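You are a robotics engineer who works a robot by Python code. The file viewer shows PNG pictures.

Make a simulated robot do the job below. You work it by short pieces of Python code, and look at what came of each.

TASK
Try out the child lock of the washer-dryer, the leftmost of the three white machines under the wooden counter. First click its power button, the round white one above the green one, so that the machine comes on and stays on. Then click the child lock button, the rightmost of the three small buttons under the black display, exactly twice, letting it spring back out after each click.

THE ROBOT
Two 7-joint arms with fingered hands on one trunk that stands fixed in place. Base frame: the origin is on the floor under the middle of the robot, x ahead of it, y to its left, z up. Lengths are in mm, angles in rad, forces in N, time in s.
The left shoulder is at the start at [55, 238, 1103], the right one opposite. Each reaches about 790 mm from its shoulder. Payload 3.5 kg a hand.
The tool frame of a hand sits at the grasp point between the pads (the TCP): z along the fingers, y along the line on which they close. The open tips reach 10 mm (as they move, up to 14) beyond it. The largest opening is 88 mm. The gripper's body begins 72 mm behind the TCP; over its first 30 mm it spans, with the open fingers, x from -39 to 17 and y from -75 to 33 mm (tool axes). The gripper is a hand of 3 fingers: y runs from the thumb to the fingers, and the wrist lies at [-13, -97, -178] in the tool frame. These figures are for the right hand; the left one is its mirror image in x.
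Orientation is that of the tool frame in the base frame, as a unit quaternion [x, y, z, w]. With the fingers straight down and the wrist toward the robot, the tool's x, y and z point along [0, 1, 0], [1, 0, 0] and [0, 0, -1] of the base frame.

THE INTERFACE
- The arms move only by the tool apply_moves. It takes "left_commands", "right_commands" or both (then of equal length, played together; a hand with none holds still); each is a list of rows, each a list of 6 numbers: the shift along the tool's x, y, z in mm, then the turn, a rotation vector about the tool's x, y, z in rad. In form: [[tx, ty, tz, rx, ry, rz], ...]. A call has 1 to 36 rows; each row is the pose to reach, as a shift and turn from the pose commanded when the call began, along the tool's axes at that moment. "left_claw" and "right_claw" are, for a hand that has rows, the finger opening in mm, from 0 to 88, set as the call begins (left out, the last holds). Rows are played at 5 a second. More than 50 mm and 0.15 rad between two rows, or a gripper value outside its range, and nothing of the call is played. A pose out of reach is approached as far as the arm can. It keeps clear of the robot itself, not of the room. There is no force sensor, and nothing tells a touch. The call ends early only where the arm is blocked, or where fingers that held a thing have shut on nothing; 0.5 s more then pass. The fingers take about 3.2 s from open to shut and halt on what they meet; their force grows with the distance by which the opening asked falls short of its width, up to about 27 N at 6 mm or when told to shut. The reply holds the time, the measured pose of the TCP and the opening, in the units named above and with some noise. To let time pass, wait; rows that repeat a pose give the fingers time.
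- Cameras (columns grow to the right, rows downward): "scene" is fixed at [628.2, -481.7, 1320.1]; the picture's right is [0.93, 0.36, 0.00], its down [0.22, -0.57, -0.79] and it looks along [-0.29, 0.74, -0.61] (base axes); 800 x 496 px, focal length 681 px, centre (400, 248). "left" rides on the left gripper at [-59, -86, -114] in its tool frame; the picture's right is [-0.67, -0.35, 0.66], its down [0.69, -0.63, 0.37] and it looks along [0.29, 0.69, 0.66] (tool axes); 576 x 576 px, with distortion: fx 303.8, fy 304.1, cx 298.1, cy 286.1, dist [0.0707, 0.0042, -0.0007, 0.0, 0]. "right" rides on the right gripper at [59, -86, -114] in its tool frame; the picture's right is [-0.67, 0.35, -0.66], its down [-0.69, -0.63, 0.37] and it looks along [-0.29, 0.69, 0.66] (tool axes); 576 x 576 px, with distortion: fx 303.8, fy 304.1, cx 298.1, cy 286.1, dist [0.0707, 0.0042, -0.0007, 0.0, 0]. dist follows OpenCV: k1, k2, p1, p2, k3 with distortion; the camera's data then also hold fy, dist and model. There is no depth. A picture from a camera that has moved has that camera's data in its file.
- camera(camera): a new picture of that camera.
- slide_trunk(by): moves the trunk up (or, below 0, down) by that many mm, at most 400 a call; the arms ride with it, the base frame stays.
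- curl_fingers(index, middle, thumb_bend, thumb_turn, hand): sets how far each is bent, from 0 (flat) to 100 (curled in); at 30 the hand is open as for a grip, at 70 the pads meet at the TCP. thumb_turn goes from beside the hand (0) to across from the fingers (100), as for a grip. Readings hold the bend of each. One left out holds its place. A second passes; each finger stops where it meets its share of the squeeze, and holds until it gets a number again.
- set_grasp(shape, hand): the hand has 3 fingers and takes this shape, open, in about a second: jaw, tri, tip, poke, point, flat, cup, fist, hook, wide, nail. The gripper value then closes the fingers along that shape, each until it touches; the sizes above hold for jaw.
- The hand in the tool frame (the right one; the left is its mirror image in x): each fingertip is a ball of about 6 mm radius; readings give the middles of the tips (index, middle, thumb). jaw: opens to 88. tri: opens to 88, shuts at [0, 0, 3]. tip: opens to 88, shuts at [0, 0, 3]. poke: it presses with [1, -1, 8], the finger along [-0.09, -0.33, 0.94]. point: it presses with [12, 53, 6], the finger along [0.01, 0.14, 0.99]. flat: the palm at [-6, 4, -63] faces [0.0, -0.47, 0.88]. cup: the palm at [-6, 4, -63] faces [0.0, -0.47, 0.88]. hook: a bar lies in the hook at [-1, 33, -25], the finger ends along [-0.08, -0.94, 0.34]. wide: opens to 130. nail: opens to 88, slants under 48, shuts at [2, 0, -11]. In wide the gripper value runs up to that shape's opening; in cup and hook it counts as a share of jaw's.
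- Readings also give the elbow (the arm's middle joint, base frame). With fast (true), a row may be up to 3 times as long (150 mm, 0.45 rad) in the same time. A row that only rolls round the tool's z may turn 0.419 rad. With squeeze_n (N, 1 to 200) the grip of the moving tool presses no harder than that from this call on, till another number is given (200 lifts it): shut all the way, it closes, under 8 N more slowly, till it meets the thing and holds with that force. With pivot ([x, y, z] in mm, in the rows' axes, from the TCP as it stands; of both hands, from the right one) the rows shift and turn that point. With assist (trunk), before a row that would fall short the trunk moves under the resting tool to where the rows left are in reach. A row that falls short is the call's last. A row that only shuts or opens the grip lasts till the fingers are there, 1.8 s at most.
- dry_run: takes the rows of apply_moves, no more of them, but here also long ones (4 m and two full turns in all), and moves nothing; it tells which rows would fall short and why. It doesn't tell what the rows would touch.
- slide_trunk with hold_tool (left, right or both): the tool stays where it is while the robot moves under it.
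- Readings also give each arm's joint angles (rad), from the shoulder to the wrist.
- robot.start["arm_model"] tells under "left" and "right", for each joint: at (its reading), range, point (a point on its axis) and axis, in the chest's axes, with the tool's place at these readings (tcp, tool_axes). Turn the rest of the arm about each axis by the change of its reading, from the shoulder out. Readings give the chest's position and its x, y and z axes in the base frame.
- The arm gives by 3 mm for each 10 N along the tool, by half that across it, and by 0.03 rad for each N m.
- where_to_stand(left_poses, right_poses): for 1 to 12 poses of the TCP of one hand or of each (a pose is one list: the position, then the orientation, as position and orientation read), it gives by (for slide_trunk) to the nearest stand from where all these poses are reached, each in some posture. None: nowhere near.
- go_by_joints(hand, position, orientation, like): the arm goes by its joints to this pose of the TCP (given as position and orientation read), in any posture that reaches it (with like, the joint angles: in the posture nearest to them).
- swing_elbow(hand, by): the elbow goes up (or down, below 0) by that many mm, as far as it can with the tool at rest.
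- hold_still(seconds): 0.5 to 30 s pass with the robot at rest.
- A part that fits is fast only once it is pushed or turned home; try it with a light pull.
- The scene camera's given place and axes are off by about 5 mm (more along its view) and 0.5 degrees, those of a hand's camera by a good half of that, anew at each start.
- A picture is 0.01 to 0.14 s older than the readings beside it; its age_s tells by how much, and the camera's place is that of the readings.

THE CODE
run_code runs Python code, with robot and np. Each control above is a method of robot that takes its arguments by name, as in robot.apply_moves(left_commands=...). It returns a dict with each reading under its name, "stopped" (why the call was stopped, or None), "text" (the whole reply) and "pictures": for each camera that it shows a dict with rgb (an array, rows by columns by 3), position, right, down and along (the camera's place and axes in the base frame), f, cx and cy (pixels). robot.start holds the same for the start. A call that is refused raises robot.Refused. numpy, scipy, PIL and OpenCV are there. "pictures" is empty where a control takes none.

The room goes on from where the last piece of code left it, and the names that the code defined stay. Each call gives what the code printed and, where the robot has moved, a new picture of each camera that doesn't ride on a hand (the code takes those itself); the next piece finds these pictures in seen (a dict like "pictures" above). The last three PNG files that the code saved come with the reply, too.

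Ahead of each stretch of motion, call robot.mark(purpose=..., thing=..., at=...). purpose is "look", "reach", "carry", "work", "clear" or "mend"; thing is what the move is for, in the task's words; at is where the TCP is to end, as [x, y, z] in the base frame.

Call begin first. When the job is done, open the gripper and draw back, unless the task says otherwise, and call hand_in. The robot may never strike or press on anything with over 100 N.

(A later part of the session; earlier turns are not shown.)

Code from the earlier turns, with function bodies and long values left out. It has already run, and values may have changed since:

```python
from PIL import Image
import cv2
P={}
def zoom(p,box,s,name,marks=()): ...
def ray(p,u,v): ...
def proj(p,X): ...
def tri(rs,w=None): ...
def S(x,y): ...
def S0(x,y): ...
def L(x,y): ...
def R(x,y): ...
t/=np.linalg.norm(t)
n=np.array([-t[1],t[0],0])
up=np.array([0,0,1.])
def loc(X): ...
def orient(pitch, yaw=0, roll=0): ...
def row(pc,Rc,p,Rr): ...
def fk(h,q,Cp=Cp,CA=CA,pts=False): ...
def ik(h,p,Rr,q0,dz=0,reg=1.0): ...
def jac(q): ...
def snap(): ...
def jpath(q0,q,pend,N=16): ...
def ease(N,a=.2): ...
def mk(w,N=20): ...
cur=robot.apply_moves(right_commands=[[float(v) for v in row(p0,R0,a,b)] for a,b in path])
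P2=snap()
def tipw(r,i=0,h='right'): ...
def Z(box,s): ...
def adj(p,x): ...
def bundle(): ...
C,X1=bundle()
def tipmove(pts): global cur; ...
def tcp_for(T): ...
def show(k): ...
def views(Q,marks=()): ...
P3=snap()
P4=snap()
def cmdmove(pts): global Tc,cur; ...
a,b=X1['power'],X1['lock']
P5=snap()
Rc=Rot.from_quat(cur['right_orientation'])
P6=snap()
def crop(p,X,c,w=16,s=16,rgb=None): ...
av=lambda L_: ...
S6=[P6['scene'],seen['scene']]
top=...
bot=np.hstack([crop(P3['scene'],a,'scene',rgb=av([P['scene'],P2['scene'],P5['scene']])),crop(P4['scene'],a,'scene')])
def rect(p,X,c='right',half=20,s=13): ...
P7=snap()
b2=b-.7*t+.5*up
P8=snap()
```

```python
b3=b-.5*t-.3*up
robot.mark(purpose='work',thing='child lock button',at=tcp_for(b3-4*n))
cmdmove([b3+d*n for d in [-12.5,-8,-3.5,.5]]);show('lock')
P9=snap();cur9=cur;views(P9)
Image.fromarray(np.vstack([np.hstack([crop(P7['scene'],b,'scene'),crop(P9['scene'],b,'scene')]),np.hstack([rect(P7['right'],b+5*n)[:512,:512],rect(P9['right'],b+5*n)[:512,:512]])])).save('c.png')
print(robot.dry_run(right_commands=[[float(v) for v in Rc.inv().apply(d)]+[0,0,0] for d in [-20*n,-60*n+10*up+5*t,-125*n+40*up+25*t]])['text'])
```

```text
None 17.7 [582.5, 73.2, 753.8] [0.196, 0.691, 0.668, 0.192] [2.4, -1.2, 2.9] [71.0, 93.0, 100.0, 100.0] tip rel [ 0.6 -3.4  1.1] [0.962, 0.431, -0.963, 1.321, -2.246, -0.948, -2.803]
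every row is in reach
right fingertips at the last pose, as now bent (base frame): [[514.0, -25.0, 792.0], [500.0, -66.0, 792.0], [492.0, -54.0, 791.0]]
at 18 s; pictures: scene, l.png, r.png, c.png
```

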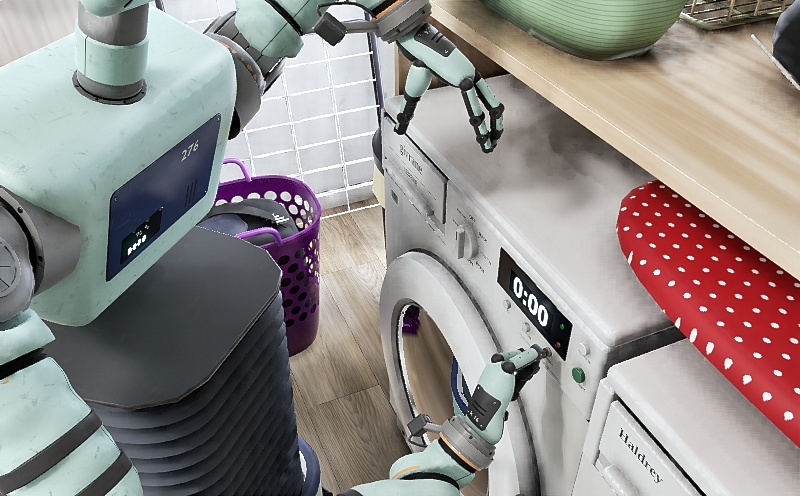

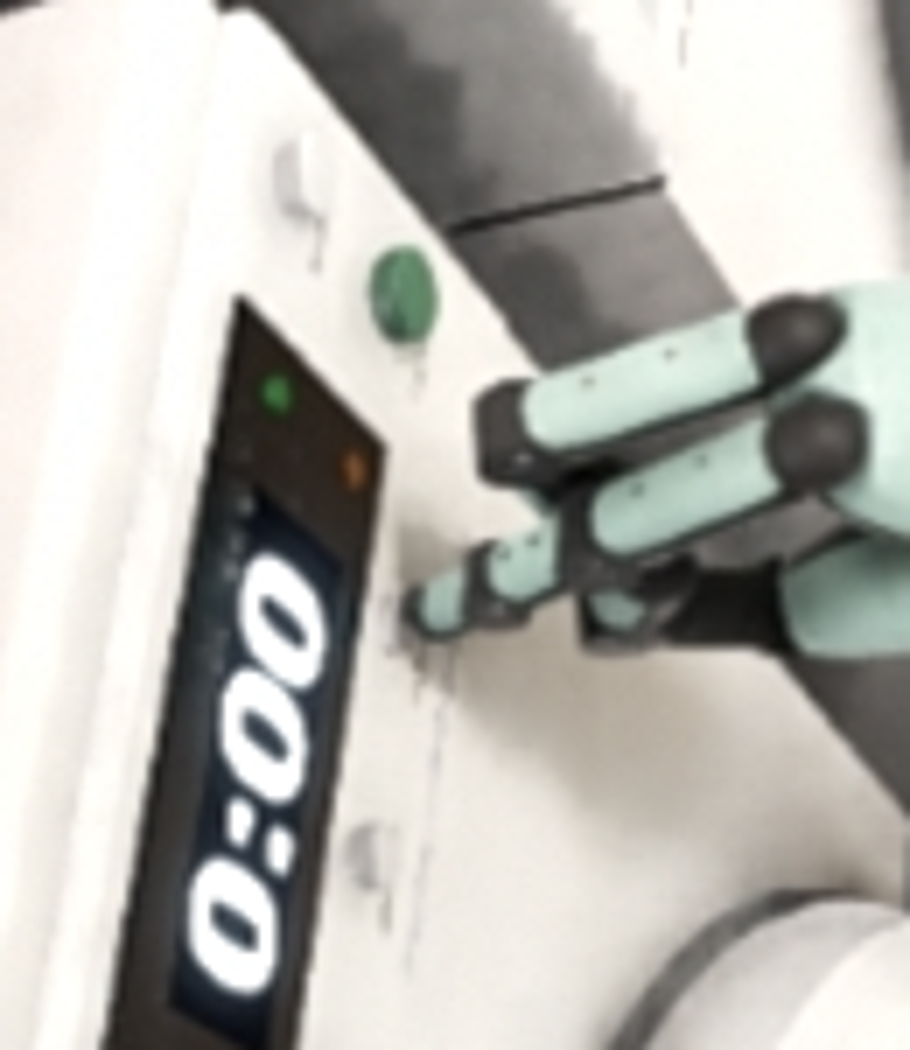

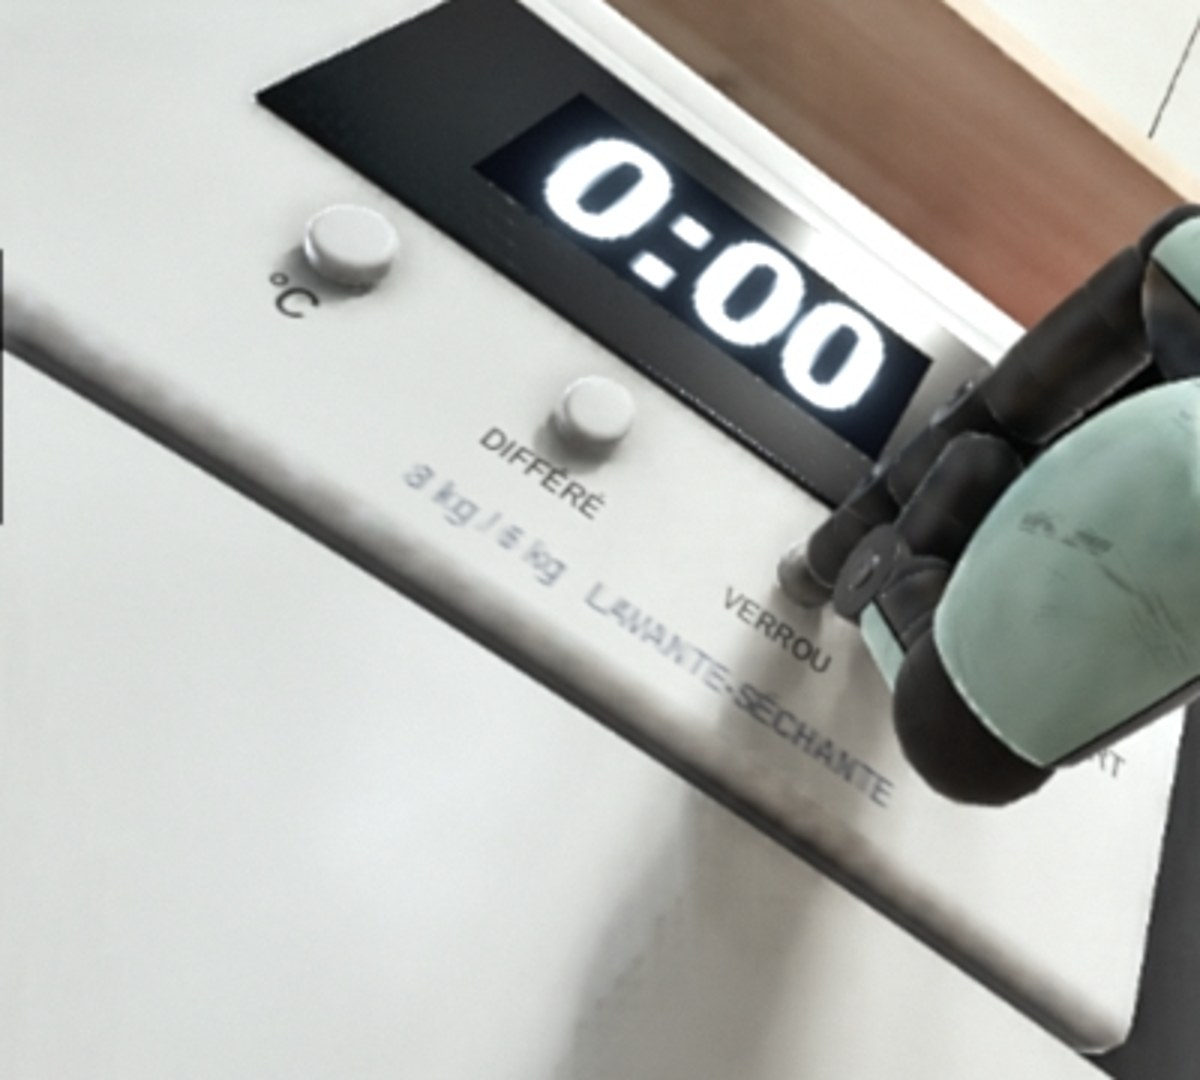

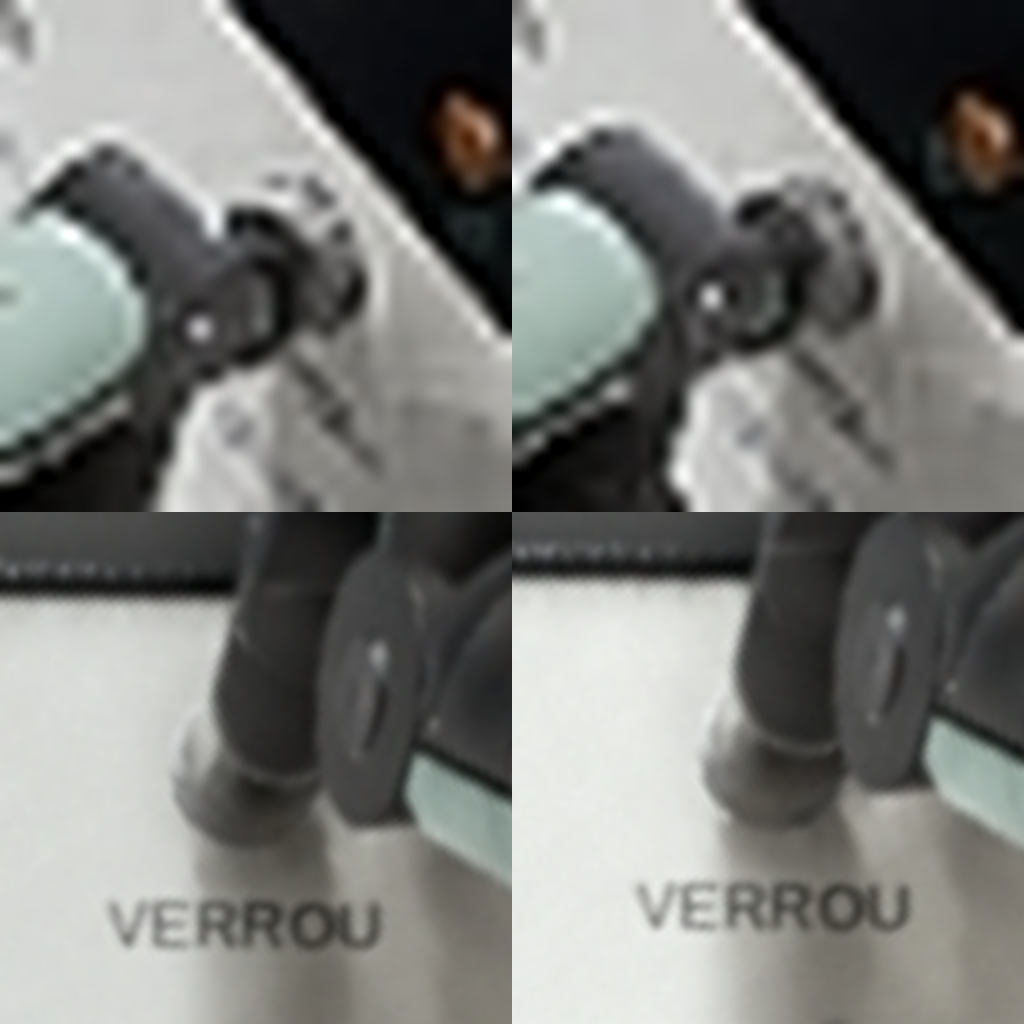

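```python
pts=[b3+d*n+u*up+w*t for d,u,w in [(-7,0,0),(-20,0,0),(-45,6,4),(-75,18,11),(-103,30,19),(-120,38,24),(-125,40,25)]]
robot.mark(purpose='clear',thing='child lock button',at=tcp_for(pts[-1]))
cmdmove(pts);show('lock')
if cur['stopped'] is None:
    cur=robot.set_grasp(shape='jaw',hand='right');print(cur['text'])
P10=snap();views(P10)
Image.fromarray(P10['right']['rgb']).resize((1152,1152),Image.BICUBIC).save('r.png')
```

```text
None 19.6 [513.8, -27.8, 794.4] [0.197, 0.694, 0.666, 0.19] [1.6, -0.5, 1.7] [71.0, 93.0, 100.0, 100.0] tip rel [  25.9 -124.1   42.4] [0.707, 0.789, -0.853, 1.85, -2.211, -0.833, -2.894]
time: 20.5
left_position: [436.5, 135.9, 976.9]
left_orientation: [0.707, 0.707, -0.001, -0.001]
left_width: 87.8
left_shape: jaw
left_bend: [30.0, 30.0, 30.0, 97.0]
left_fingertips: [[-5.4, 49.3, 1.9], [9.0, 50.3, 1.9], [0.1, -49.4, 1.1]]
left_joint angles: [-0.415, 2.405, 1.473, 2.257, 2.18, -1.665, 1.97]
left_elbow: [259.1, 425.4, 1160.6]
right_position: [513.8, -28.3, 793.9]
right_orientation: [0.197, 0.694, 0.666, 0.19]
right_width: 79.6
right_shape: jaw
right_bend: [32.0, 36.0, 34.0, 97.0]
right_fingertips: [[3.3, 47.8, 2.8], [-8.7, 43.7, 4.1], [0.0, -47.6, 2.0]]
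right_joint angles: [0.707, 0.791, -0.855, 1.848, -2.211, -0.836, -2.89]
right_elbow: [255.3, -414.6, 761.1]
trunk travel left (down, up): [-80.0, 374.0]
chest position: [82.5, -0.4, 984.0]
chest axes: [[0.9319, 0.0, -0.3626], [0.0, 1.0, 0.0], [0.3626, 0.0, 0.9319]]
at 21 s; pictures: scene, s.png, l.png, r.png
```

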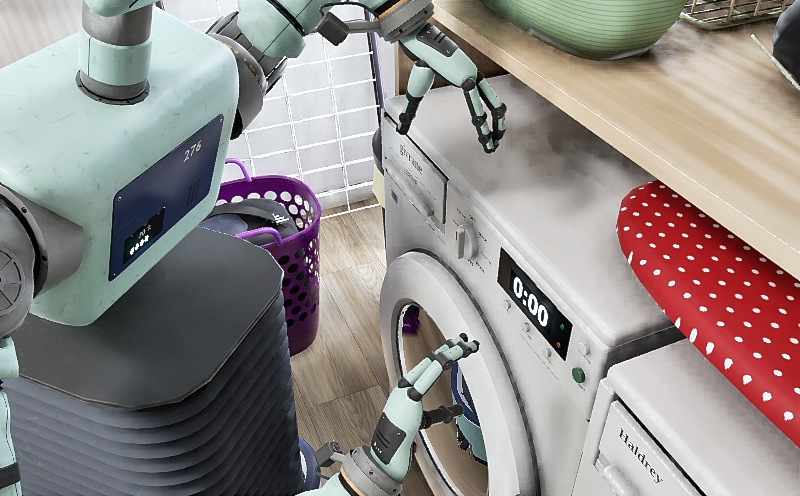

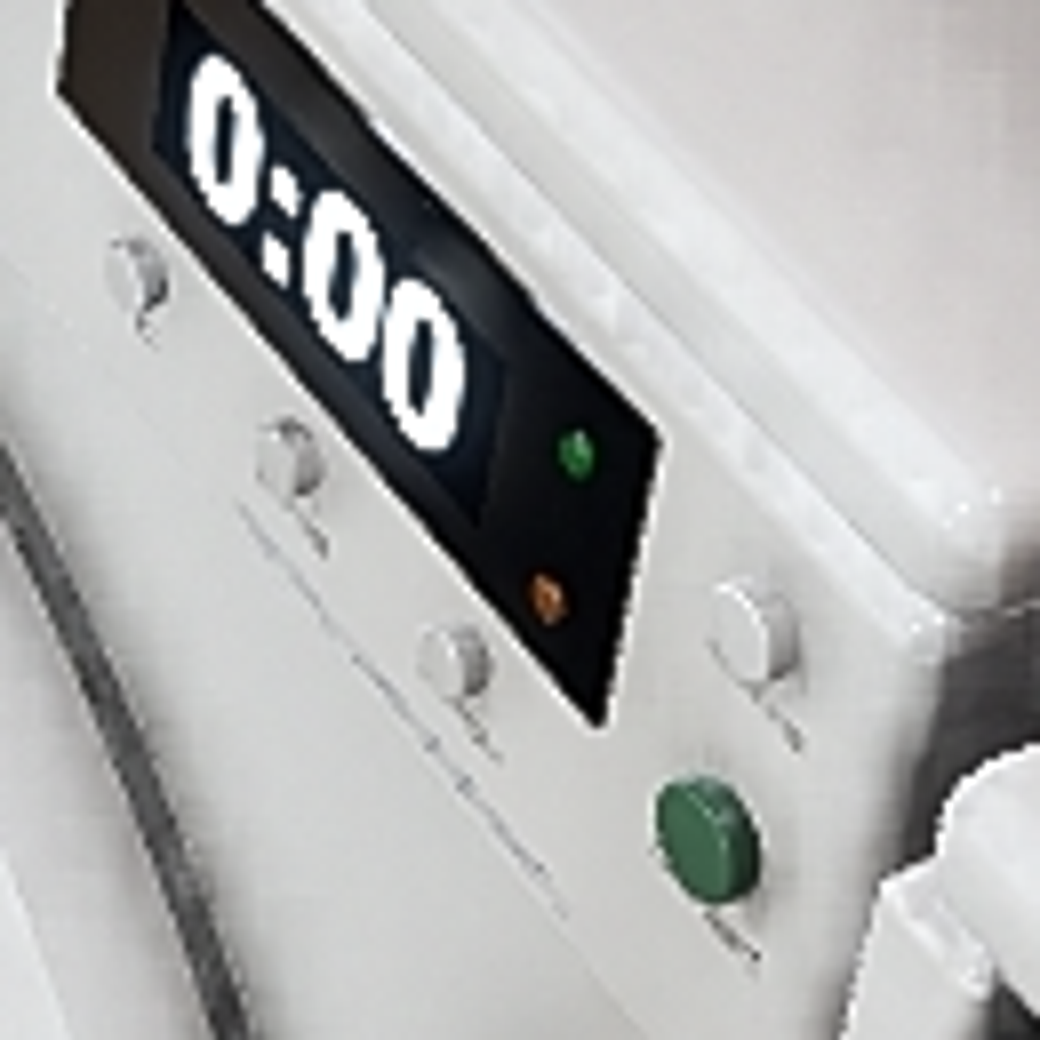

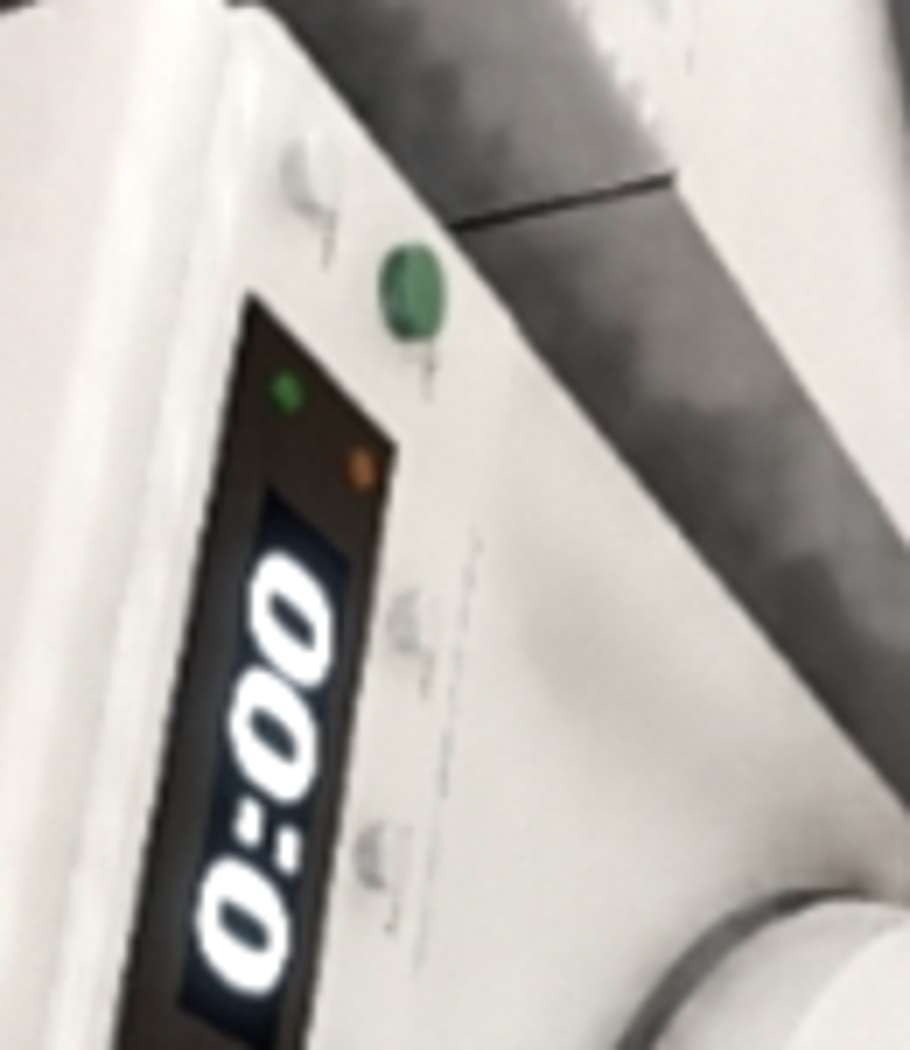

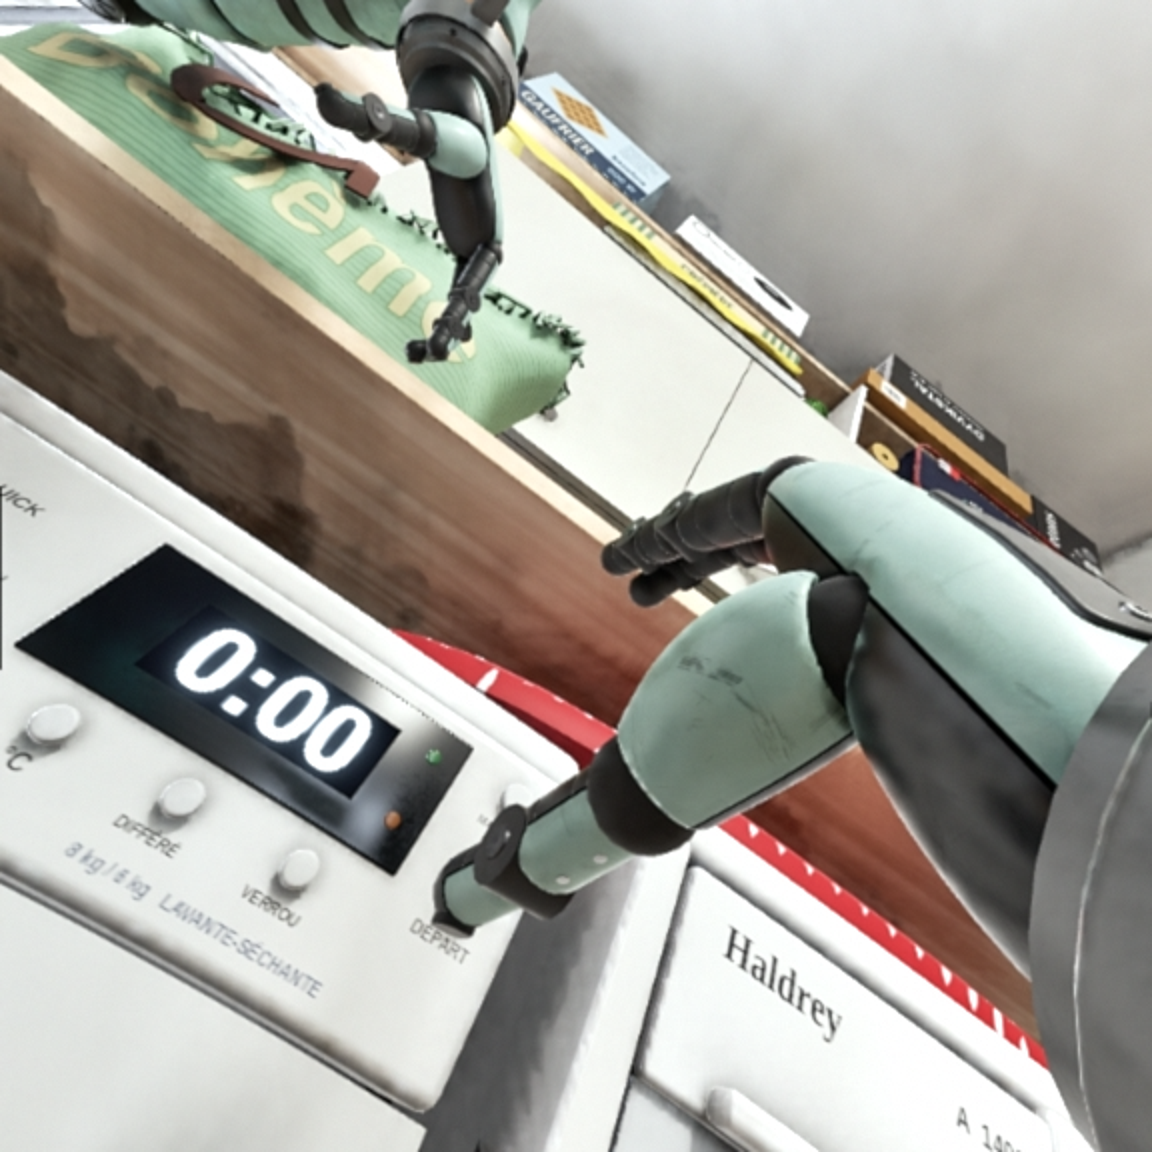

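Request:
hand_in()

```text
Handed in.
```

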